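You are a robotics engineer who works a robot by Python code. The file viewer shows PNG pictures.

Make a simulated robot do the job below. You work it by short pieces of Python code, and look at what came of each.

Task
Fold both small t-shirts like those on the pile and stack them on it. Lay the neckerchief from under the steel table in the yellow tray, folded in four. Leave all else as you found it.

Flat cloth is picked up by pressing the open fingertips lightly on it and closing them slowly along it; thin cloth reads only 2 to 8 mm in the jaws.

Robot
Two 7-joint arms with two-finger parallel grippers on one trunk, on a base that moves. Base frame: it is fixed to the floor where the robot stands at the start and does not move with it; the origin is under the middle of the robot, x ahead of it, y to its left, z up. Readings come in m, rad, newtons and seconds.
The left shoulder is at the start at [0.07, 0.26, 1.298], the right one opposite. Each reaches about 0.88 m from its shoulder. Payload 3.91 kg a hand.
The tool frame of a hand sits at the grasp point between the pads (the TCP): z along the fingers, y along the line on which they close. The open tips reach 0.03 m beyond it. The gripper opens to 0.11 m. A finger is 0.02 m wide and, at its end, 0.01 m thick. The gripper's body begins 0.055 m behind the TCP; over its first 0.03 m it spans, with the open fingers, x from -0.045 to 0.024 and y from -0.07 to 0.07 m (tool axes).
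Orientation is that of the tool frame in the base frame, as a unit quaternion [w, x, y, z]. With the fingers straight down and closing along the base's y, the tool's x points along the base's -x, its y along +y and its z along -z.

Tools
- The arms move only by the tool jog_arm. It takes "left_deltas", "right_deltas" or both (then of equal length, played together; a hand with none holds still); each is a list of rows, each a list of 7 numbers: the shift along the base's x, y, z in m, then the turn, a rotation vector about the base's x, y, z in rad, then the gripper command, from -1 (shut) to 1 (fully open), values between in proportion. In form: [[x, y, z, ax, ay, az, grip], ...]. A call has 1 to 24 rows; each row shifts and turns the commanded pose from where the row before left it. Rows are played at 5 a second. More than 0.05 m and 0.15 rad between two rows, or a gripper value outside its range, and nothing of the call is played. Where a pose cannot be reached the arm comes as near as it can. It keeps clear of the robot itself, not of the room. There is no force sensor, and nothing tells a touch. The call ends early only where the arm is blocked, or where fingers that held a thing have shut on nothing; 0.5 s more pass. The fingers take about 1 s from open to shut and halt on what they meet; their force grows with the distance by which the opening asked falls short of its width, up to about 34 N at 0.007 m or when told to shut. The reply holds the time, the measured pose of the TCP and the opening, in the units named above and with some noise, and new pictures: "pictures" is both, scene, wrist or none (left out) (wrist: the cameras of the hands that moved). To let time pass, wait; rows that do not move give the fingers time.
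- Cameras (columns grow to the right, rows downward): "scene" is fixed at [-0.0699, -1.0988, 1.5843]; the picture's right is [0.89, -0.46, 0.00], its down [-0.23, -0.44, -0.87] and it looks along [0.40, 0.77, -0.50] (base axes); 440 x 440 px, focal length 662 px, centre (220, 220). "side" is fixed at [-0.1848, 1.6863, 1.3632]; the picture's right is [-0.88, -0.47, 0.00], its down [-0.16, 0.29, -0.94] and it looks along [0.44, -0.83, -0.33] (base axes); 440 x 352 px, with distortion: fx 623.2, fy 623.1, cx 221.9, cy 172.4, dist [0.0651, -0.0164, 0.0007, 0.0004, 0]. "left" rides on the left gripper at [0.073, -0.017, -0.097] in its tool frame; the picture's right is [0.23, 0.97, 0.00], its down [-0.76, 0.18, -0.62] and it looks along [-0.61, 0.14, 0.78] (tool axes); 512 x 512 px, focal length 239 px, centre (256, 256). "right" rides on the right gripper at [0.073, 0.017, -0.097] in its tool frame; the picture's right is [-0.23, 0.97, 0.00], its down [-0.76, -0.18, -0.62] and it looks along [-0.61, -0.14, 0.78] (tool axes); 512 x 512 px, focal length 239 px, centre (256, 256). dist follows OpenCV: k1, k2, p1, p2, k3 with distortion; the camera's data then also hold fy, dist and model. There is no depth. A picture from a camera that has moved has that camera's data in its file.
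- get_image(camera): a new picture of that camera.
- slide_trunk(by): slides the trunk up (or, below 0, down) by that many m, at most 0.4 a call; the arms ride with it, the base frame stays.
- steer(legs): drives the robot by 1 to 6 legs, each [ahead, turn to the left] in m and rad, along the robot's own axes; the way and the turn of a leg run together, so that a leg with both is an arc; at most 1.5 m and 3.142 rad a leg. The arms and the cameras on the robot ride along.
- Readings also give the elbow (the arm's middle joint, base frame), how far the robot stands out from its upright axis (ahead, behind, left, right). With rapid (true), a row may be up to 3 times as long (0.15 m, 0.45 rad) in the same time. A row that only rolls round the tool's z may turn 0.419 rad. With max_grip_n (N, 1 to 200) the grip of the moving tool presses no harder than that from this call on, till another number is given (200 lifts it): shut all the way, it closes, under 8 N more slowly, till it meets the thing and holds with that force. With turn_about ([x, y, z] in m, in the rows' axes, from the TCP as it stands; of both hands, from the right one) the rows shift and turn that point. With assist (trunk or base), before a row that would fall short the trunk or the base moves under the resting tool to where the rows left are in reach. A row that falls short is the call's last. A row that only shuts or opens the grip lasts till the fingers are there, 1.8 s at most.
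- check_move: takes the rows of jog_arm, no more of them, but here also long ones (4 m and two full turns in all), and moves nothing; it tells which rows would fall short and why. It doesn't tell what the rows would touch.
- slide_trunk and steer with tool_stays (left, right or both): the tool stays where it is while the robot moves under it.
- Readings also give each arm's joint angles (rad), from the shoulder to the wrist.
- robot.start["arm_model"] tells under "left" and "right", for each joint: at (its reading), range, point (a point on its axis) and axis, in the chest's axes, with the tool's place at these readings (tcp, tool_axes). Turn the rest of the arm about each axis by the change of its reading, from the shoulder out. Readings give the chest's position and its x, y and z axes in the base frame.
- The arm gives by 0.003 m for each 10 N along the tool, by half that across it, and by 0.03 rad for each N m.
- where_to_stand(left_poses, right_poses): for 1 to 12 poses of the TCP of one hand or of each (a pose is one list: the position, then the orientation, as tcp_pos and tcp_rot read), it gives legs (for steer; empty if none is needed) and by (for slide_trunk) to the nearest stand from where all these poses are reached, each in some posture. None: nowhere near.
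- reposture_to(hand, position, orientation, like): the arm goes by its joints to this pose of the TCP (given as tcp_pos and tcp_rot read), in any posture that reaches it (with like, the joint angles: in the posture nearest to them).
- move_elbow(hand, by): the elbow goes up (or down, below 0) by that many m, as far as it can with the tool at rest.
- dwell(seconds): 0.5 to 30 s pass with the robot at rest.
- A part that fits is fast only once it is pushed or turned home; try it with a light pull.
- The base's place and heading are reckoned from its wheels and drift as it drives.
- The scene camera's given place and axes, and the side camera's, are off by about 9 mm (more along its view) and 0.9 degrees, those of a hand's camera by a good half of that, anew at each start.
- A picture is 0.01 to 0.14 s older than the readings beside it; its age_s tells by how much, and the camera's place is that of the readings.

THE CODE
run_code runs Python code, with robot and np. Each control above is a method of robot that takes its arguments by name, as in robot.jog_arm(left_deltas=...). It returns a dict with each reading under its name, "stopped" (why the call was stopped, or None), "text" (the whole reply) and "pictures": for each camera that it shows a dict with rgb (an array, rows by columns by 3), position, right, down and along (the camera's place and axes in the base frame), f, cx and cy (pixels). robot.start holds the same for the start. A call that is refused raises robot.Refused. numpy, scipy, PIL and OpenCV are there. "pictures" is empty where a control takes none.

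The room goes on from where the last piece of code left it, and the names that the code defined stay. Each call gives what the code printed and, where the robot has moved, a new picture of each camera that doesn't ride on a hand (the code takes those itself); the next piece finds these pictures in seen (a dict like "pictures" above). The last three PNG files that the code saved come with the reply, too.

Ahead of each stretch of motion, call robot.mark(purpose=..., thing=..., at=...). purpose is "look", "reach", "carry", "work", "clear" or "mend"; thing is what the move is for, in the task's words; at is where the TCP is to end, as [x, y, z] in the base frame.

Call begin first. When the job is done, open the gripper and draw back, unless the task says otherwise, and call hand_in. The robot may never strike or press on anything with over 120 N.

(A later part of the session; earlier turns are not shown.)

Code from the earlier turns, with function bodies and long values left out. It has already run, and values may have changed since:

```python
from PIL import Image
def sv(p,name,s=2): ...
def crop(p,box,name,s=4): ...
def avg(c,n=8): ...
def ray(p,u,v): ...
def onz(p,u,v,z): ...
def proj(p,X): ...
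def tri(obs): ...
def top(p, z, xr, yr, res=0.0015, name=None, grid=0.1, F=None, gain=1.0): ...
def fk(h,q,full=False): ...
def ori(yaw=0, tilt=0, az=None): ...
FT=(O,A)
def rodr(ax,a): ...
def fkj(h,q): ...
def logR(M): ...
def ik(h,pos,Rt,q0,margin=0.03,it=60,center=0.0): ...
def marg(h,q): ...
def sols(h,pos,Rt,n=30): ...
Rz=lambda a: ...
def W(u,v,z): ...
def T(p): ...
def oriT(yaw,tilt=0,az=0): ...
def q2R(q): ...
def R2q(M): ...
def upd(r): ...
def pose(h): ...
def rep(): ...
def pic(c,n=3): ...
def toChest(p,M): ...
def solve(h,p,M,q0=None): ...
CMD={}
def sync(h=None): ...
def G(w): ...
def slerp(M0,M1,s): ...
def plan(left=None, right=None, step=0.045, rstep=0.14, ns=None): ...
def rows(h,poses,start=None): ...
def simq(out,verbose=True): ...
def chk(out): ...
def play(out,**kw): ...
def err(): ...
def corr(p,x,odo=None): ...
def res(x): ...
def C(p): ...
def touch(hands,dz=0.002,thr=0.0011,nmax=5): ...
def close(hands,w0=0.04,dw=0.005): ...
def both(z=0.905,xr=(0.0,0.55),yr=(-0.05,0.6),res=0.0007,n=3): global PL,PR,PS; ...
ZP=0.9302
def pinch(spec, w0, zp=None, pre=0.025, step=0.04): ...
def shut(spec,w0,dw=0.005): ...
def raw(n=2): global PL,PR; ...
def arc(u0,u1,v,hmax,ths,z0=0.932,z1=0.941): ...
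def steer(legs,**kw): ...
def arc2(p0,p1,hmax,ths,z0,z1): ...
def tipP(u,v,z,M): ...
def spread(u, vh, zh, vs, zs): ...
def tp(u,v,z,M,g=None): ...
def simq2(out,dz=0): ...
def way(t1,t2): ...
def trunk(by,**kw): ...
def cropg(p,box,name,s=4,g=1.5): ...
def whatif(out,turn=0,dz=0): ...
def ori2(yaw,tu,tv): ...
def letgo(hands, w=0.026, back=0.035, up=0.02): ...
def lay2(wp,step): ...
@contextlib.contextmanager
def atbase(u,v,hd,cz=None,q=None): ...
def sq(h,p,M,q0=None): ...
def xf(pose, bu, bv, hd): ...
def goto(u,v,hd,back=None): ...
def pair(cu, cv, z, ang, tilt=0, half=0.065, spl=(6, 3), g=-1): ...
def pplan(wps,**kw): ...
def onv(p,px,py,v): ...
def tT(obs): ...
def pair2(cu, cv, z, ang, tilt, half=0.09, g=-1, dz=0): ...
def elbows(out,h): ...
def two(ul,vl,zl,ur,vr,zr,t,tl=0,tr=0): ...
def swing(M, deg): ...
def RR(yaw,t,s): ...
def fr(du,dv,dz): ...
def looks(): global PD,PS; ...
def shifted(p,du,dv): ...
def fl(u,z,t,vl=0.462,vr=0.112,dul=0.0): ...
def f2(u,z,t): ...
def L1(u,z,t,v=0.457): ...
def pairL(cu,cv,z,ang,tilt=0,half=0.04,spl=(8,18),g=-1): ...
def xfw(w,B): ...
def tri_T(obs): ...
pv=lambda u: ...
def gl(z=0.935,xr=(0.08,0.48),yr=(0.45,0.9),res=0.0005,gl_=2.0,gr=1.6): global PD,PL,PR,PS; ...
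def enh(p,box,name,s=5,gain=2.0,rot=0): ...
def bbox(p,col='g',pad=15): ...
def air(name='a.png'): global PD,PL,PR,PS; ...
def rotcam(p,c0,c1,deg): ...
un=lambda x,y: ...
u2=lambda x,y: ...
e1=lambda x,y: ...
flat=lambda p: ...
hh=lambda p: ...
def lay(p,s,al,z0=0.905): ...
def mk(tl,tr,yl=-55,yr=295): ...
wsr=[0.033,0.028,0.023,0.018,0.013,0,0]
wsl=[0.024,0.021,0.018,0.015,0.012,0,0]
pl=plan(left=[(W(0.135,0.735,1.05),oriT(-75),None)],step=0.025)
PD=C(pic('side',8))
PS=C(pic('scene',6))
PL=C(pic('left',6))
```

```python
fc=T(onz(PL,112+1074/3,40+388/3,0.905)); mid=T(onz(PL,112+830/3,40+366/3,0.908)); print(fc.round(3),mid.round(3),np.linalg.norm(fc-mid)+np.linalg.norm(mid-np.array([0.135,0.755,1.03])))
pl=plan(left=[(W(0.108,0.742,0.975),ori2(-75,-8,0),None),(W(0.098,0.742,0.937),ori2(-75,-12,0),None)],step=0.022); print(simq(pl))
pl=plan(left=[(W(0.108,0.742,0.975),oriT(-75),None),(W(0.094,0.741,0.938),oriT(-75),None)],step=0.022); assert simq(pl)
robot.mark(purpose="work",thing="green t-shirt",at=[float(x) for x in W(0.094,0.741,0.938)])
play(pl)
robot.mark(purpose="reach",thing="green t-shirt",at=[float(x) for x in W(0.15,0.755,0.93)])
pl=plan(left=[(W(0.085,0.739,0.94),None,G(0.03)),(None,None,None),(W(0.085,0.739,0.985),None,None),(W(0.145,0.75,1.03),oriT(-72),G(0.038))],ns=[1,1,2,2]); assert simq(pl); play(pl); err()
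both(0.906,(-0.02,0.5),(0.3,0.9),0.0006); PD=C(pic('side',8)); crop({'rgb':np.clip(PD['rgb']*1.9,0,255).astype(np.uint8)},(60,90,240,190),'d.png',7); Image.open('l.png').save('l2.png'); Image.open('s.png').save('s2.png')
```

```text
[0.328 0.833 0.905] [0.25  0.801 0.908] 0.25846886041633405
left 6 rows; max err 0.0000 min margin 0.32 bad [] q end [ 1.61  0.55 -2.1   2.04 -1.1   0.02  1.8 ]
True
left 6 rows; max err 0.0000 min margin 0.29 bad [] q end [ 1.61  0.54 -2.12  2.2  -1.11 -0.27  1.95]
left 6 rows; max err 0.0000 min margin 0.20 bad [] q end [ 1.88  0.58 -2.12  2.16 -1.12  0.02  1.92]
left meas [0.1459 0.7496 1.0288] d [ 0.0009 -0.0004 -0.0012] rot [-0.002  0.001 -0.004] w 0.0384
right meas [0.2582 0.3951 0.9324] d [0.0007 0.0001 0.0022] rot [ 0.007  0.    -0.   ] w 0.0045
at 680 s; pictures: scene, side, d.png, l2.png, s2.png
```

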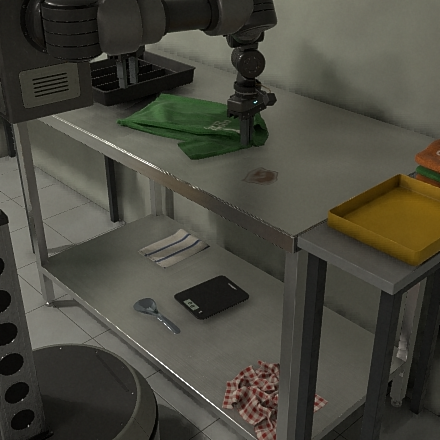

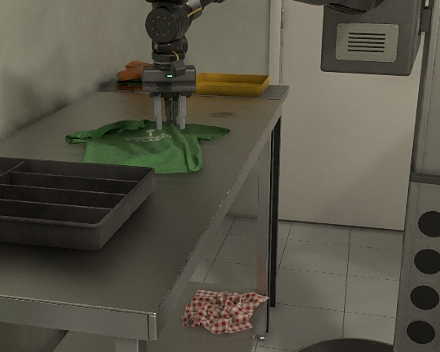

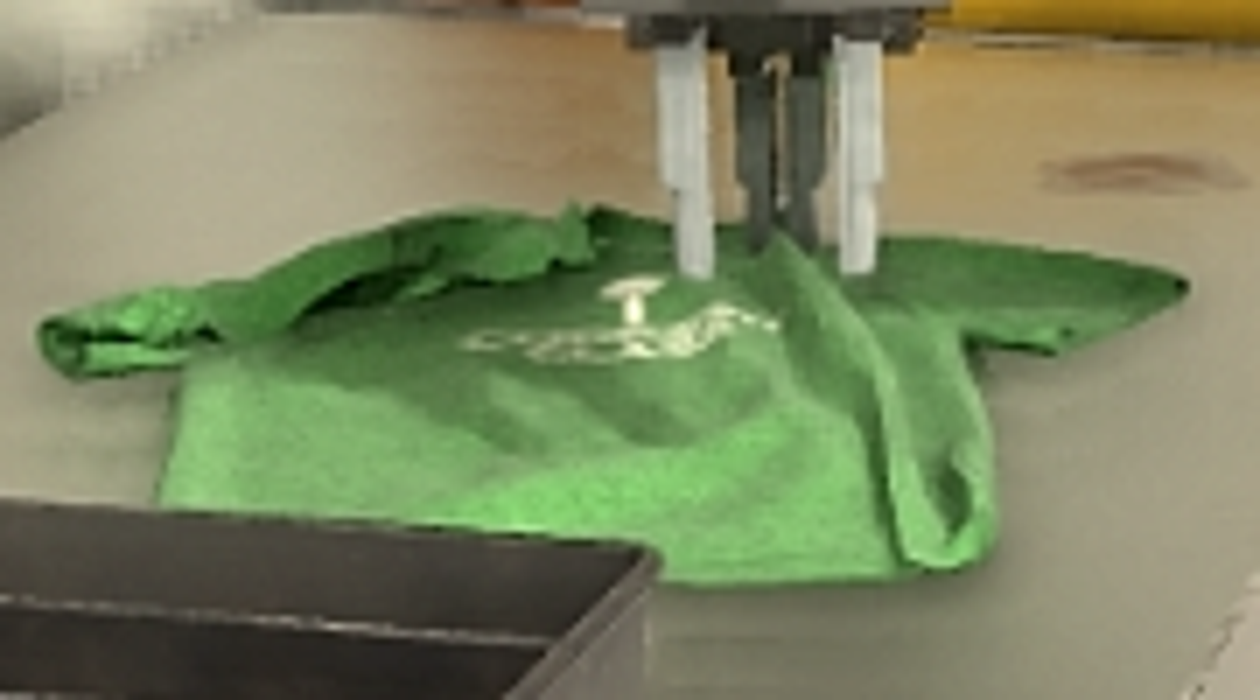

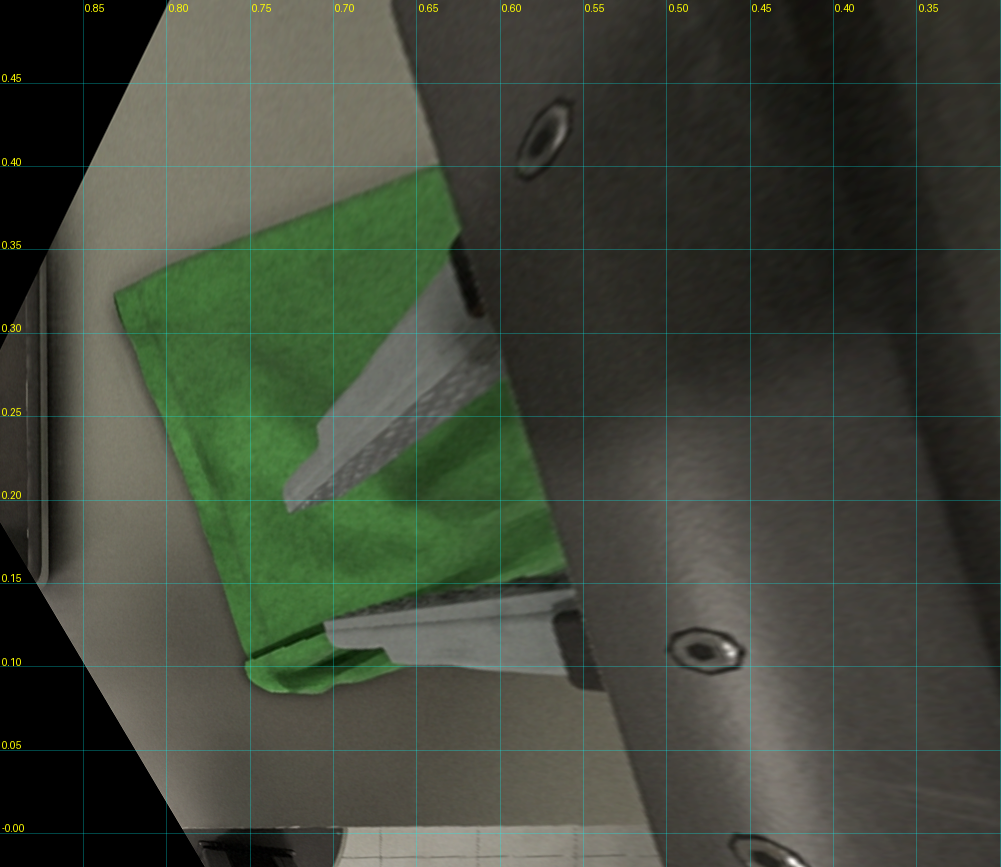

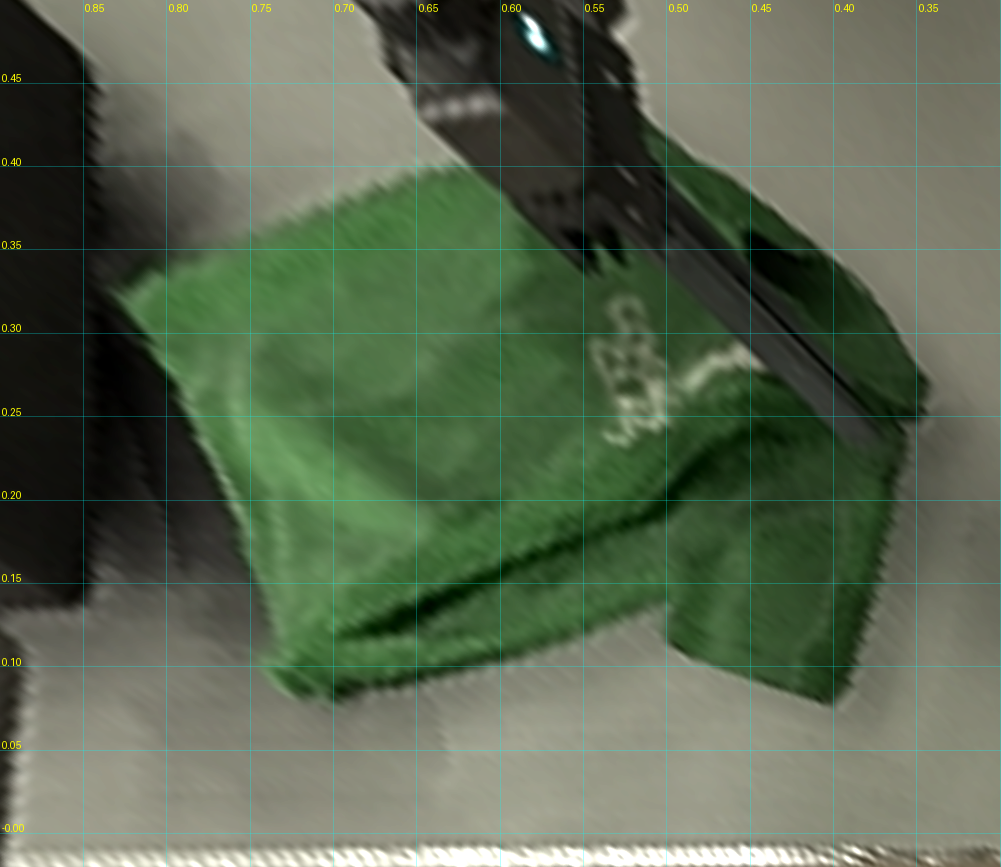

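```python
PL=C(pic('left',10)); enh(PL,(130,130,330,300),'e.png',6,rot=90)
PS=C(pic('scene',10)); crop({'rgb':np.clip(PS['rgb']*2.3,0,255).astype(np.uint8)},(105,85,225,165),'s.png',10)
PD=C(pic('side',10)); crop({'rgb':np.clip(PD['rgb']*1.9,0,255).astype(np.uint8)},(150,115,240,180),'d.png',12)
```

```text
at 680 s; pictures: e.png, s.png, d.png
```

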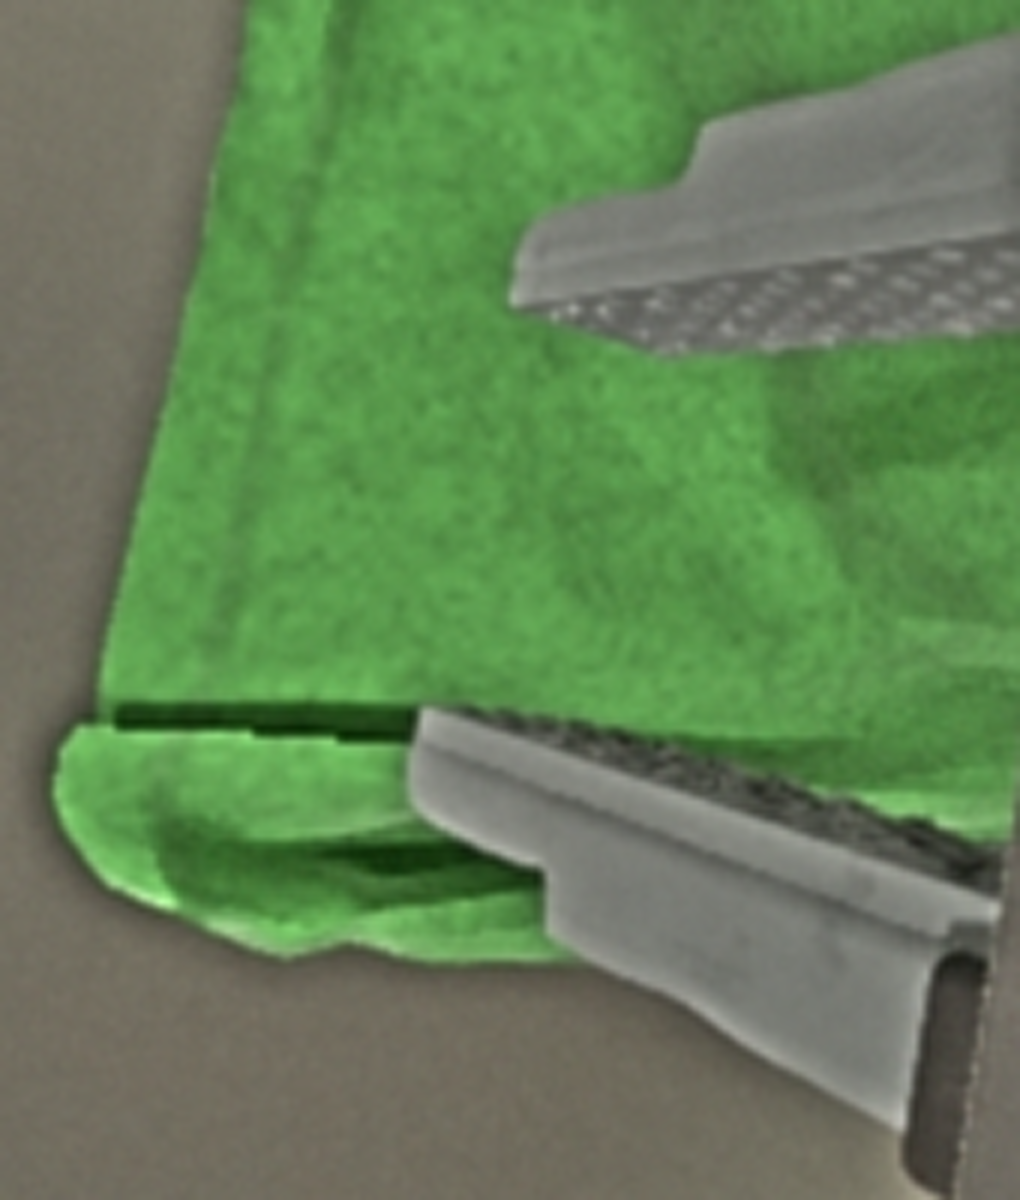

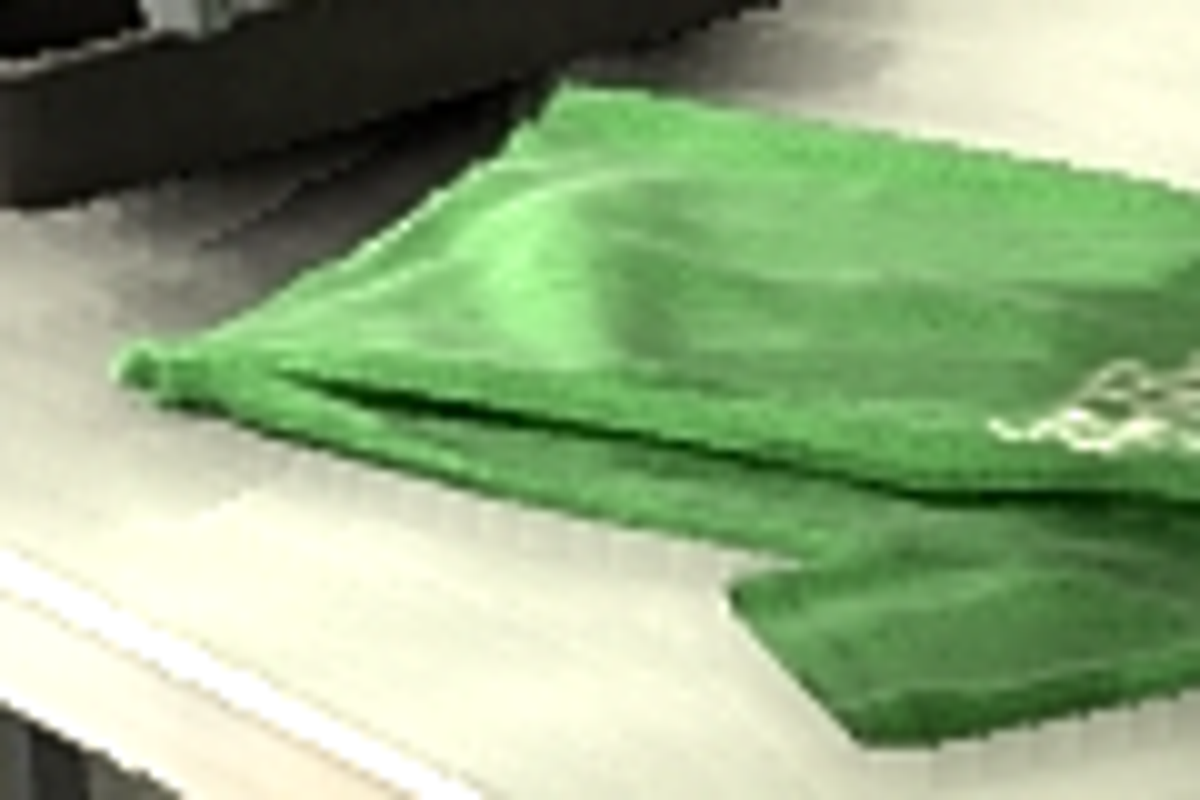

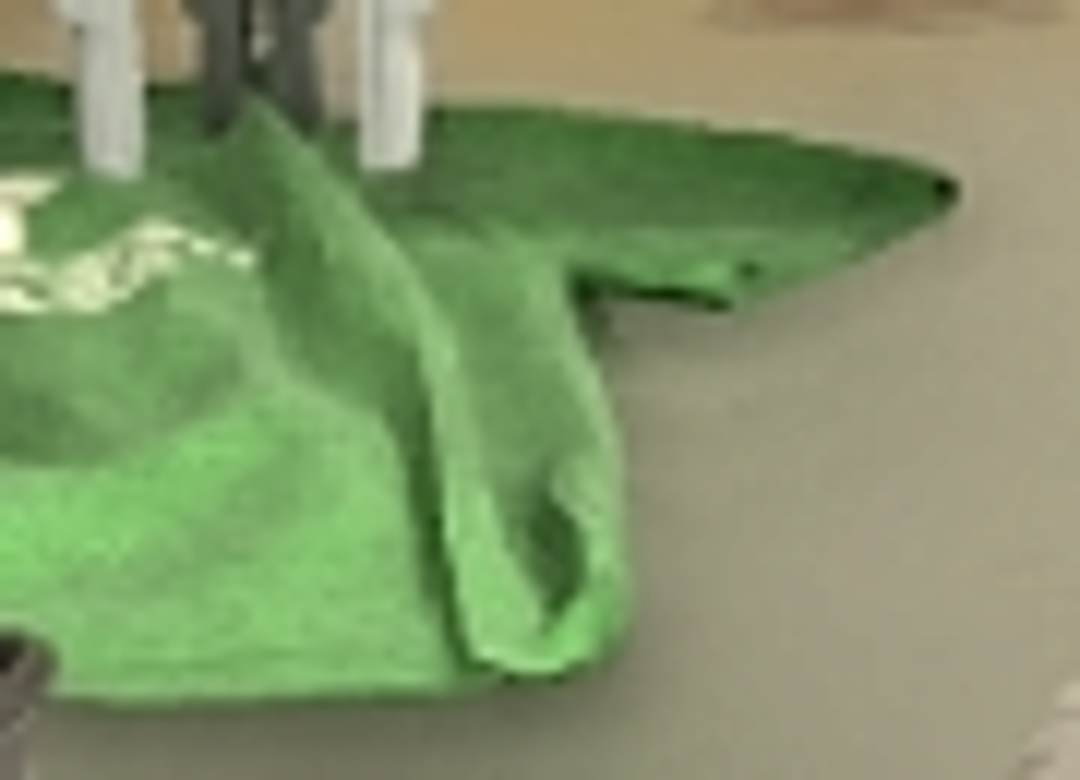

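```python
e_=np.array([0.94,0.34]); a_=np.array([0.34,-0.94]); FC=np.array([0.323,0.831]); P=lambda s,t=0.032:FC-s*e_+t*a_
Rl=oriT(-69)
robot.mark(purpose="work",thing="green t-shirt",at=[float(x) for x in W(*P(0.245),0.936)])
pl=plan(left=[(W(*P(0.2),0.975),Rl,G(0.013)),(W(*P(0.204),0.9365),None,None),(W(*P(0.212),0.9362),None,G(0.02)),(W(*P(0.245),0.9362),None,G(0.066)),(None,None,None)],step=[0.03,0.015,1,0.007,1]); assert simq(pl); play(pl); err()
PL=C(pic('left',6)); top(PL,0.906,(0.0,0.3),(0.58,0.86),res=0.0003,F=FT,grid=0.05,name='l.png',gain=2.0)
PS=C(pic('scene',8)); crop({'rgb':np.clip(PS['rgb']*2.3,0,255).astype(np.uint8)},(95,85,215,165),'s.png',9)
PD=C(pic('side',8)); crop({'rgb':np.clip(PD['rgb']*1.9,0,255).astype(np.uint8)},(140,115,240,185),'d.png',10)
```

```text
left 12 rows; max err 0.0000 min margin 0.35 bad [] q end [ 1.61  0.48 -2.11  2.15 -1.11 -0.24  2.07]
left meas [0.1045 0.7169 0.9349] d [ 0.0009 -0.0007 -0.0013] rot [-0.    -0.004 -0.002] w 0.0661
right meas [0.2581 0.3951 0.9324] d [0.0006 0.0001 0.0022] rot [ 0.007  0.    -0.   ] w 0.0045
at 682 s; pictures: scene, side, l.png, s.png, d.png
```

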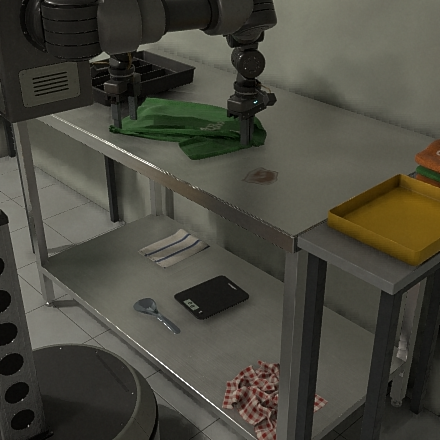

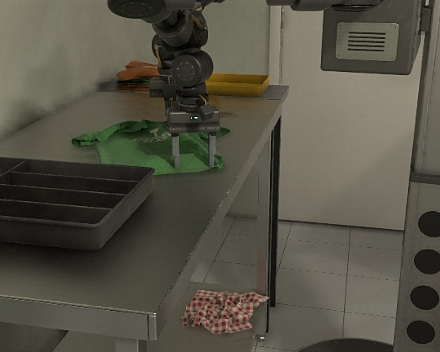

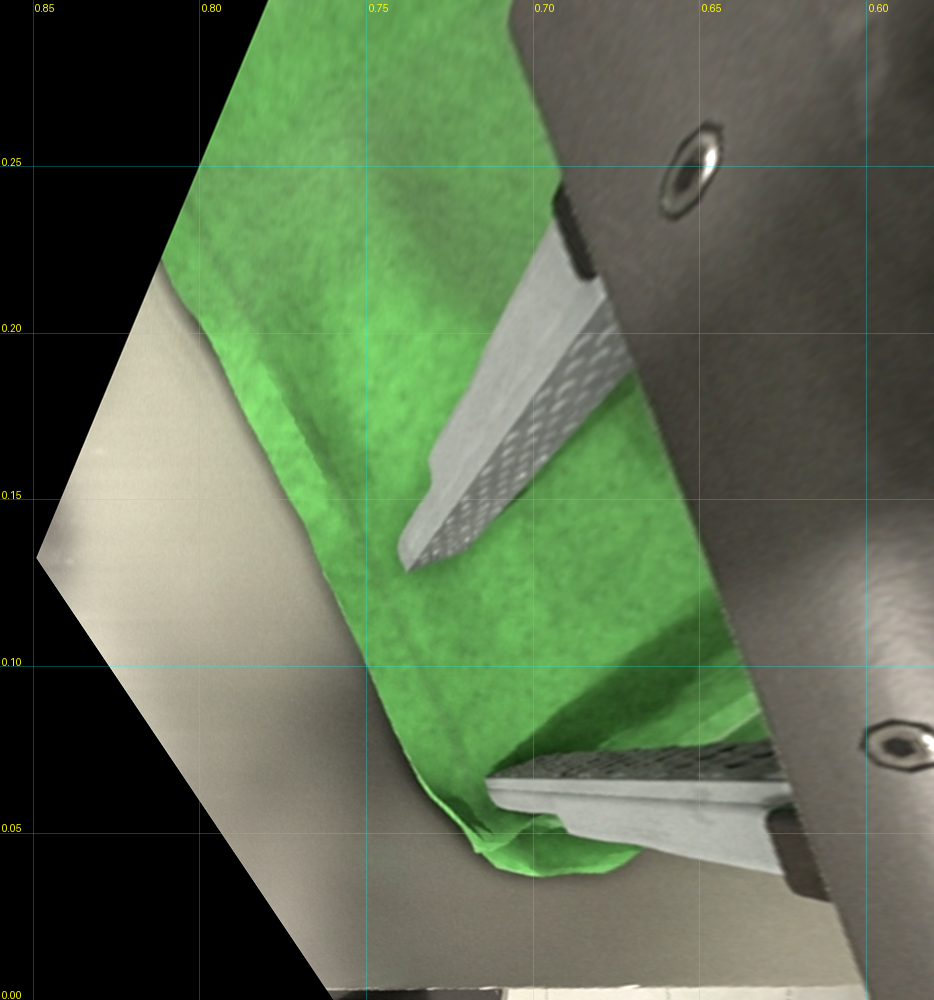

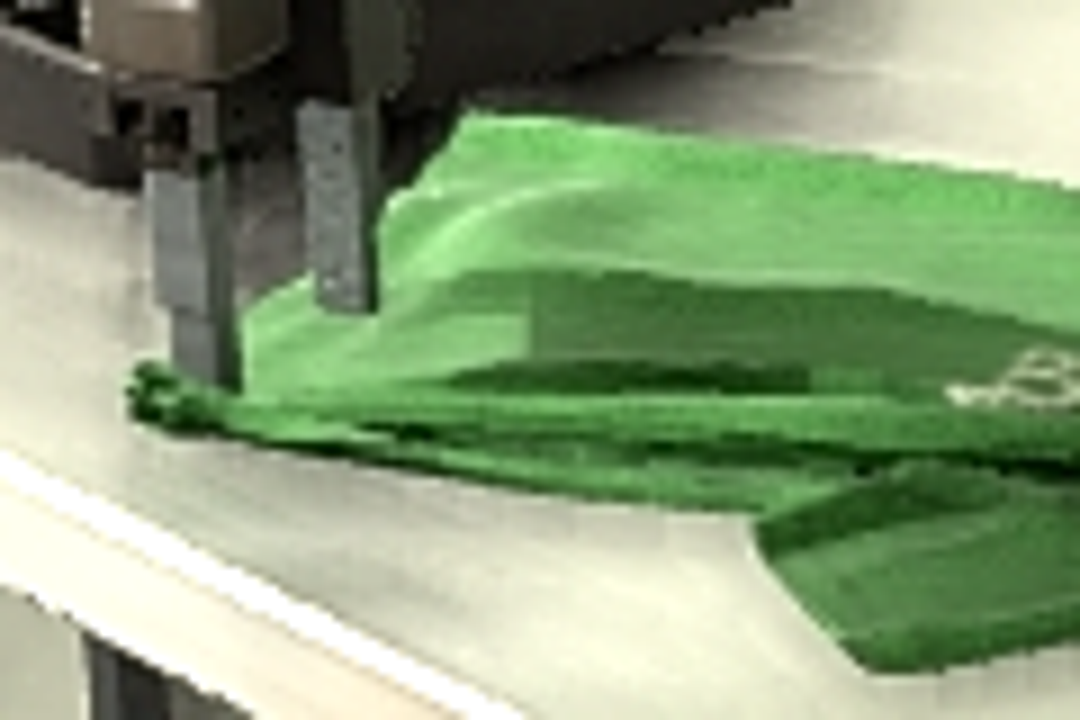

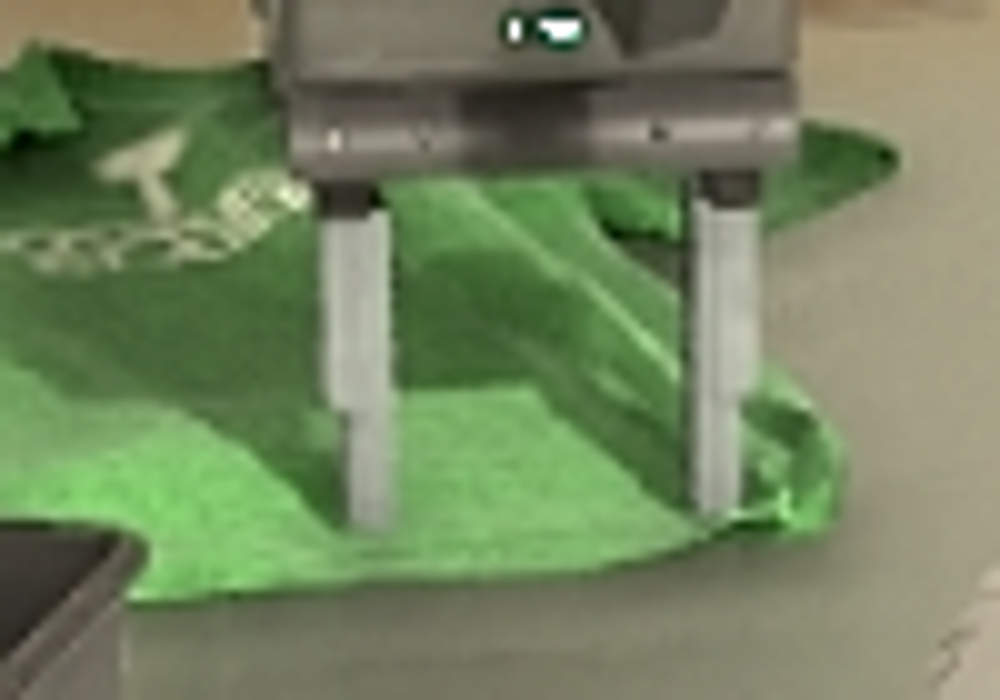

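```python
a0=T(onz(PS,161.5,93.7,0.905)); a1=T(onz(PS,95+468/9,85+113/9,0.905)); FC2=FC+(a1-a0)[:2]; print(a0,a1,FC2)
p,M=pose('left'); 
for s in(1,-1):
    f=T(p+M[:,1]*s*0.033)[:2]; print(f.round(3),np.round((FC2-f)@np.array([0.906,0.423]),3))
top(PS,0.906,(0.0,0.5),(0.3,0.9),res=0.0006,F=FT,grid=0.05,name='s.png',gain=1.6)
Image.fromarray(np.clip(PL['rgb']*2.0,0,255).astype(np.uint8)).crop((60,100,460,320)).resize((1400,770),Image.LANCZOS).save('l.png')
```

```text
[0.32335438 0.83040452 0.905     ] [0.26964939 0.83306331 0.905     ] [0.26929501 0.83365879]
[0.135 0.729] 0.166
[0.074 0.705] 0.232
at 682 s; pictures: s.png, l.png
```

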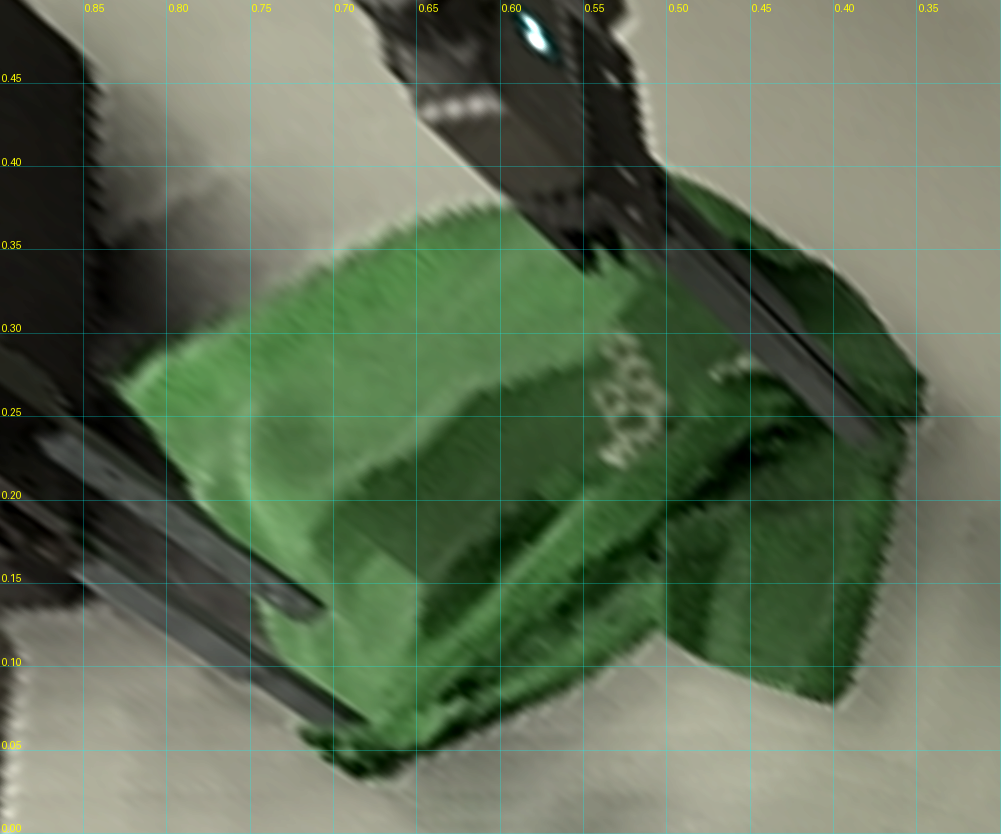

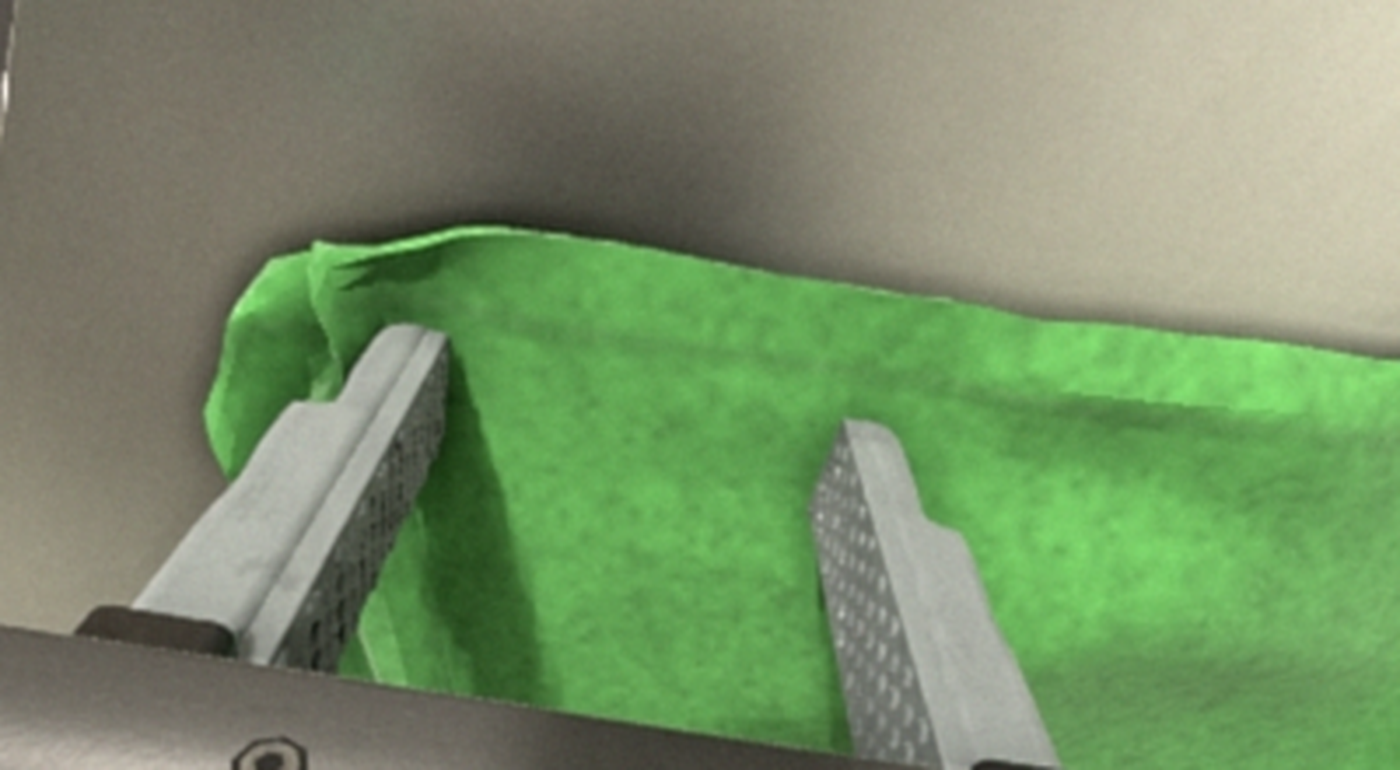

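```python
Rl=oriT(-65); e2=np.array([0.906,0.423]); nf=np.array([0.0735,0.7045]); c=nf+e2*0.017
robot.mark(purpose="reach",thing="green t-shirt",at=[float(x) for x in W(*c,ZP)])
pl=plan(left=[(W(*(nf+e2*0.03),0.941),oriT(-68),G(0.06)),(W(*c,0.941),Rl,G(0.034)),(None,None,None),(W(*c,ZP+0.004),None,None),(W(*c,ZP),None,None),(None,None,None)],ns=[1,2,1,1,1,1]); play(pl); err()
Image.fromarray(np.clip(pic('left',3)['rgb']*2.0,0,255).astype(np.uint8)).crop((60,100,460,320)).resize((1400,770),Image.LANCZOS).save('l0.png')
shut({'left':((0,0),Rl,(0,0))},0.034)
PL=C(pic('left',4)); Image.fromarray(np.clip(PL['rgb']*2.0,0,255).astype(np.uint8)).crop((60,100,460,320)).resize((1400,770),Image.LANCZOS).save('l.png')
PD=C(pic('side',8)); crop({'rgb':np.clip(PD['rgb']*1.9,0,255).astype(np.uint8)},(140,115,240,185),'d.png',10)
```

```text
left meas [0.0894 0.7111 0.9324] d [ 0.0005 -0.0006  0.0022] rot [-0.002  0.001 -0.001] w 0.0342
right meas [0.2575 0.395  0.9324] d [-0.     -0.      0.0022] rot [ 0.007  0.    -0.   ] w 0.0045
left meas [0.0899 0.7102 0.9323] d [ 0.001  -0.0014  0.0021] rot [-0.     0.004 -0.001] w 0.0045
right meas [0.2576 0.3951 0.9324] d [0.0001 0.0001 0.0022] rot [ 0.007  0.    -0.   ] w 0.0045
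at 691 s; pictures: scene, side, l0.png, l.png, d.png
```

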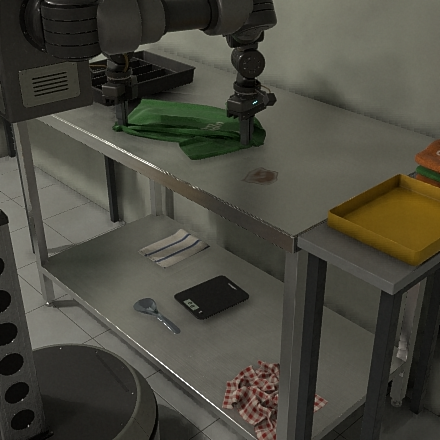

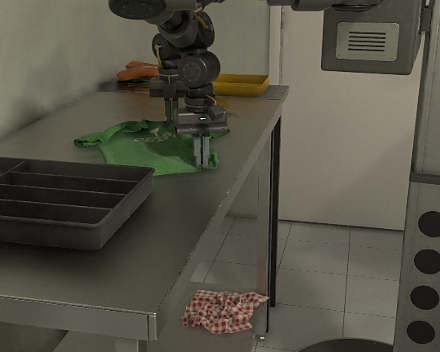

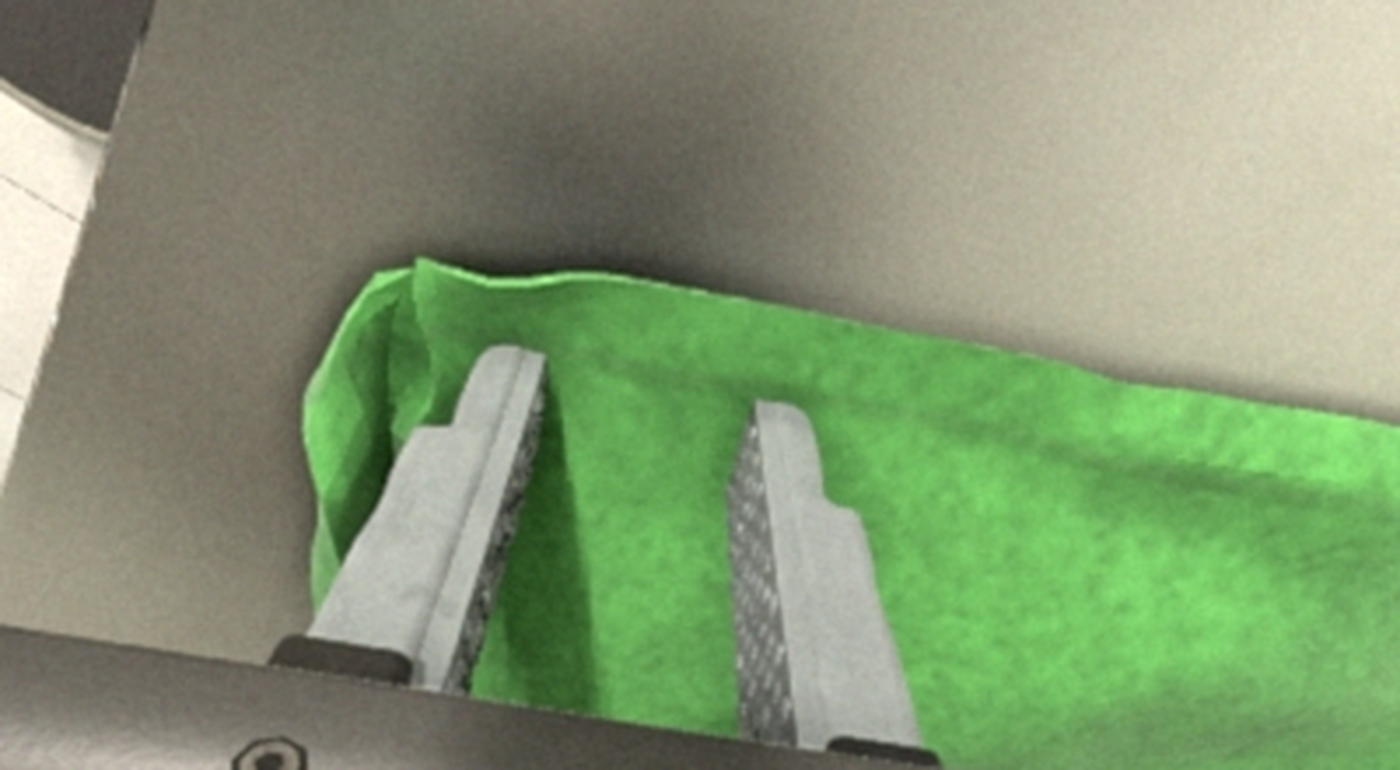

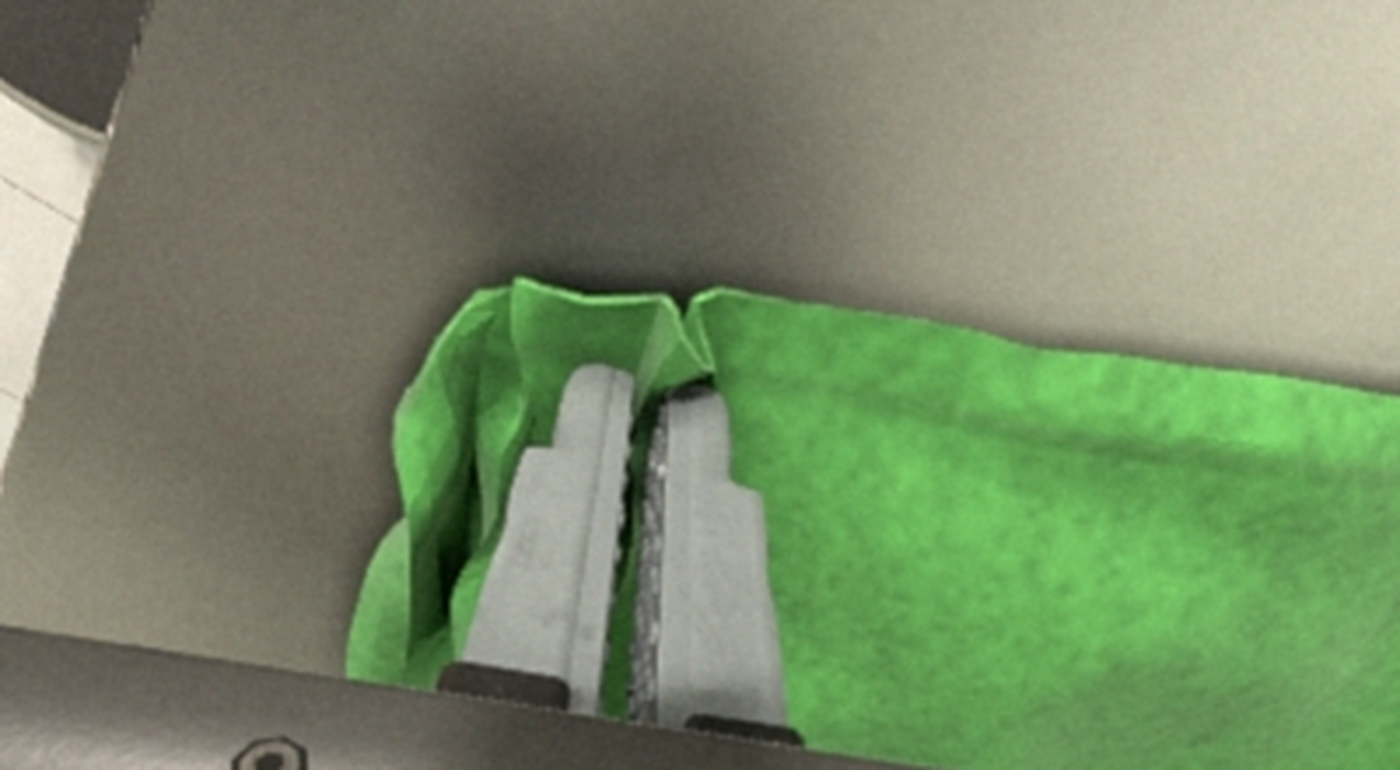

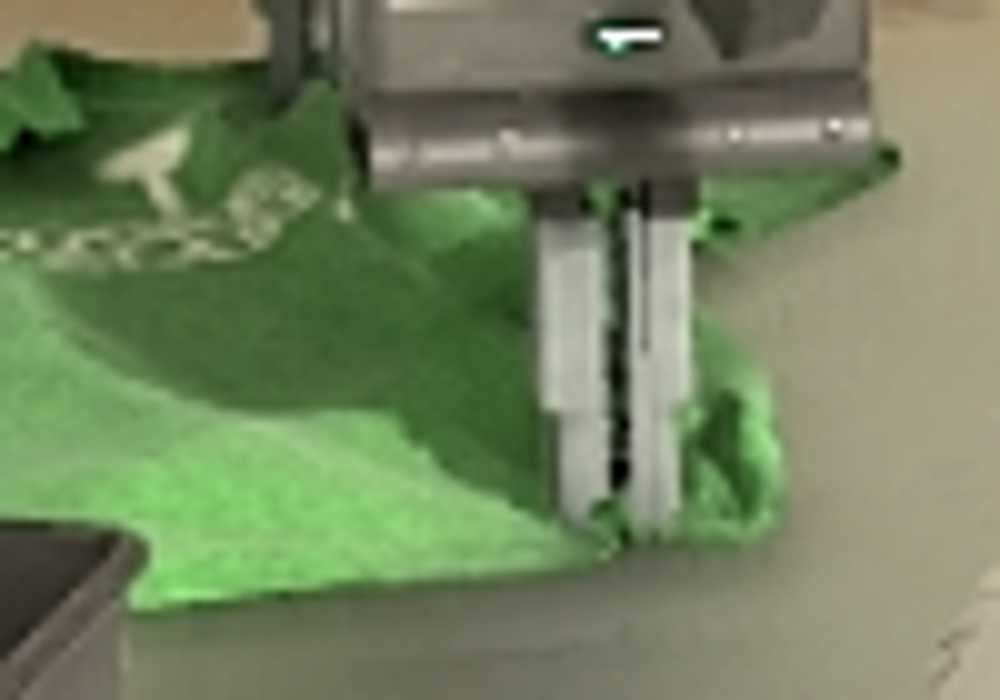

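```python
VL,VR=0.731,0.369
def fo(u,z,t,vl=None,vr=None,g=None,dz=0,ds=0):
    return {'left':tp(u,VL if vl is None else vl,z+dz,ori2(-90,t,-ds),g),'right':tp(u,VR if vr is None else vr,z,ori2(90,t,ds),g)}
w=[{'left':tp(0.125,0.717,0.985,oriT(-70)),'right':tp(0.258,0.383,0.985,oriT(98))},
   {'left':tp(0.21,0.728,1.11,ori2(-80,6,0)),'right':tp(0.275,0.372,1.11,ori2(95,6,0))},
   fo(0.33,1.27,22)]
pl=pplan(w,step=0.035,rstep=0.1); assert simq(pl); chk(pl)
robot.mark(purpose="work",thing="green t-shirt",at=[float(x) for x in w[-1]['right'][0]])
play(pl); err(); robot.dwell(seconds=0.5); air(); Image.open('sd.png').save('sd2.png'); raw()
```

```text
left 14 rows; max err 0.0000 min margin 0.30 bad [] q end [ 2.37  0.41 -2.17  1.62 -1.17  0.34  1.25]
right 14 rows; max err 0.0000 min margin 0.34 bad [] q end [ 2.27  0.16 -2.11  1.36 -1.12  0.42  1.12]
check: every row is in reach
left meas [0.3199 0.7303 1.2964] d [ 0.0011 -0.0007 -0.0014] rot [ 0.001  0.005 -0.003] w 0.0022
right meas [0.3187 0.3679 1.2977] d [-0.0001 -0.0011 -0.0001] rot [ 0.002 -0.002  0.004] w 0.0042
at 696 s; pictures: scene, side, r.png, sd2.png, lr.png
```

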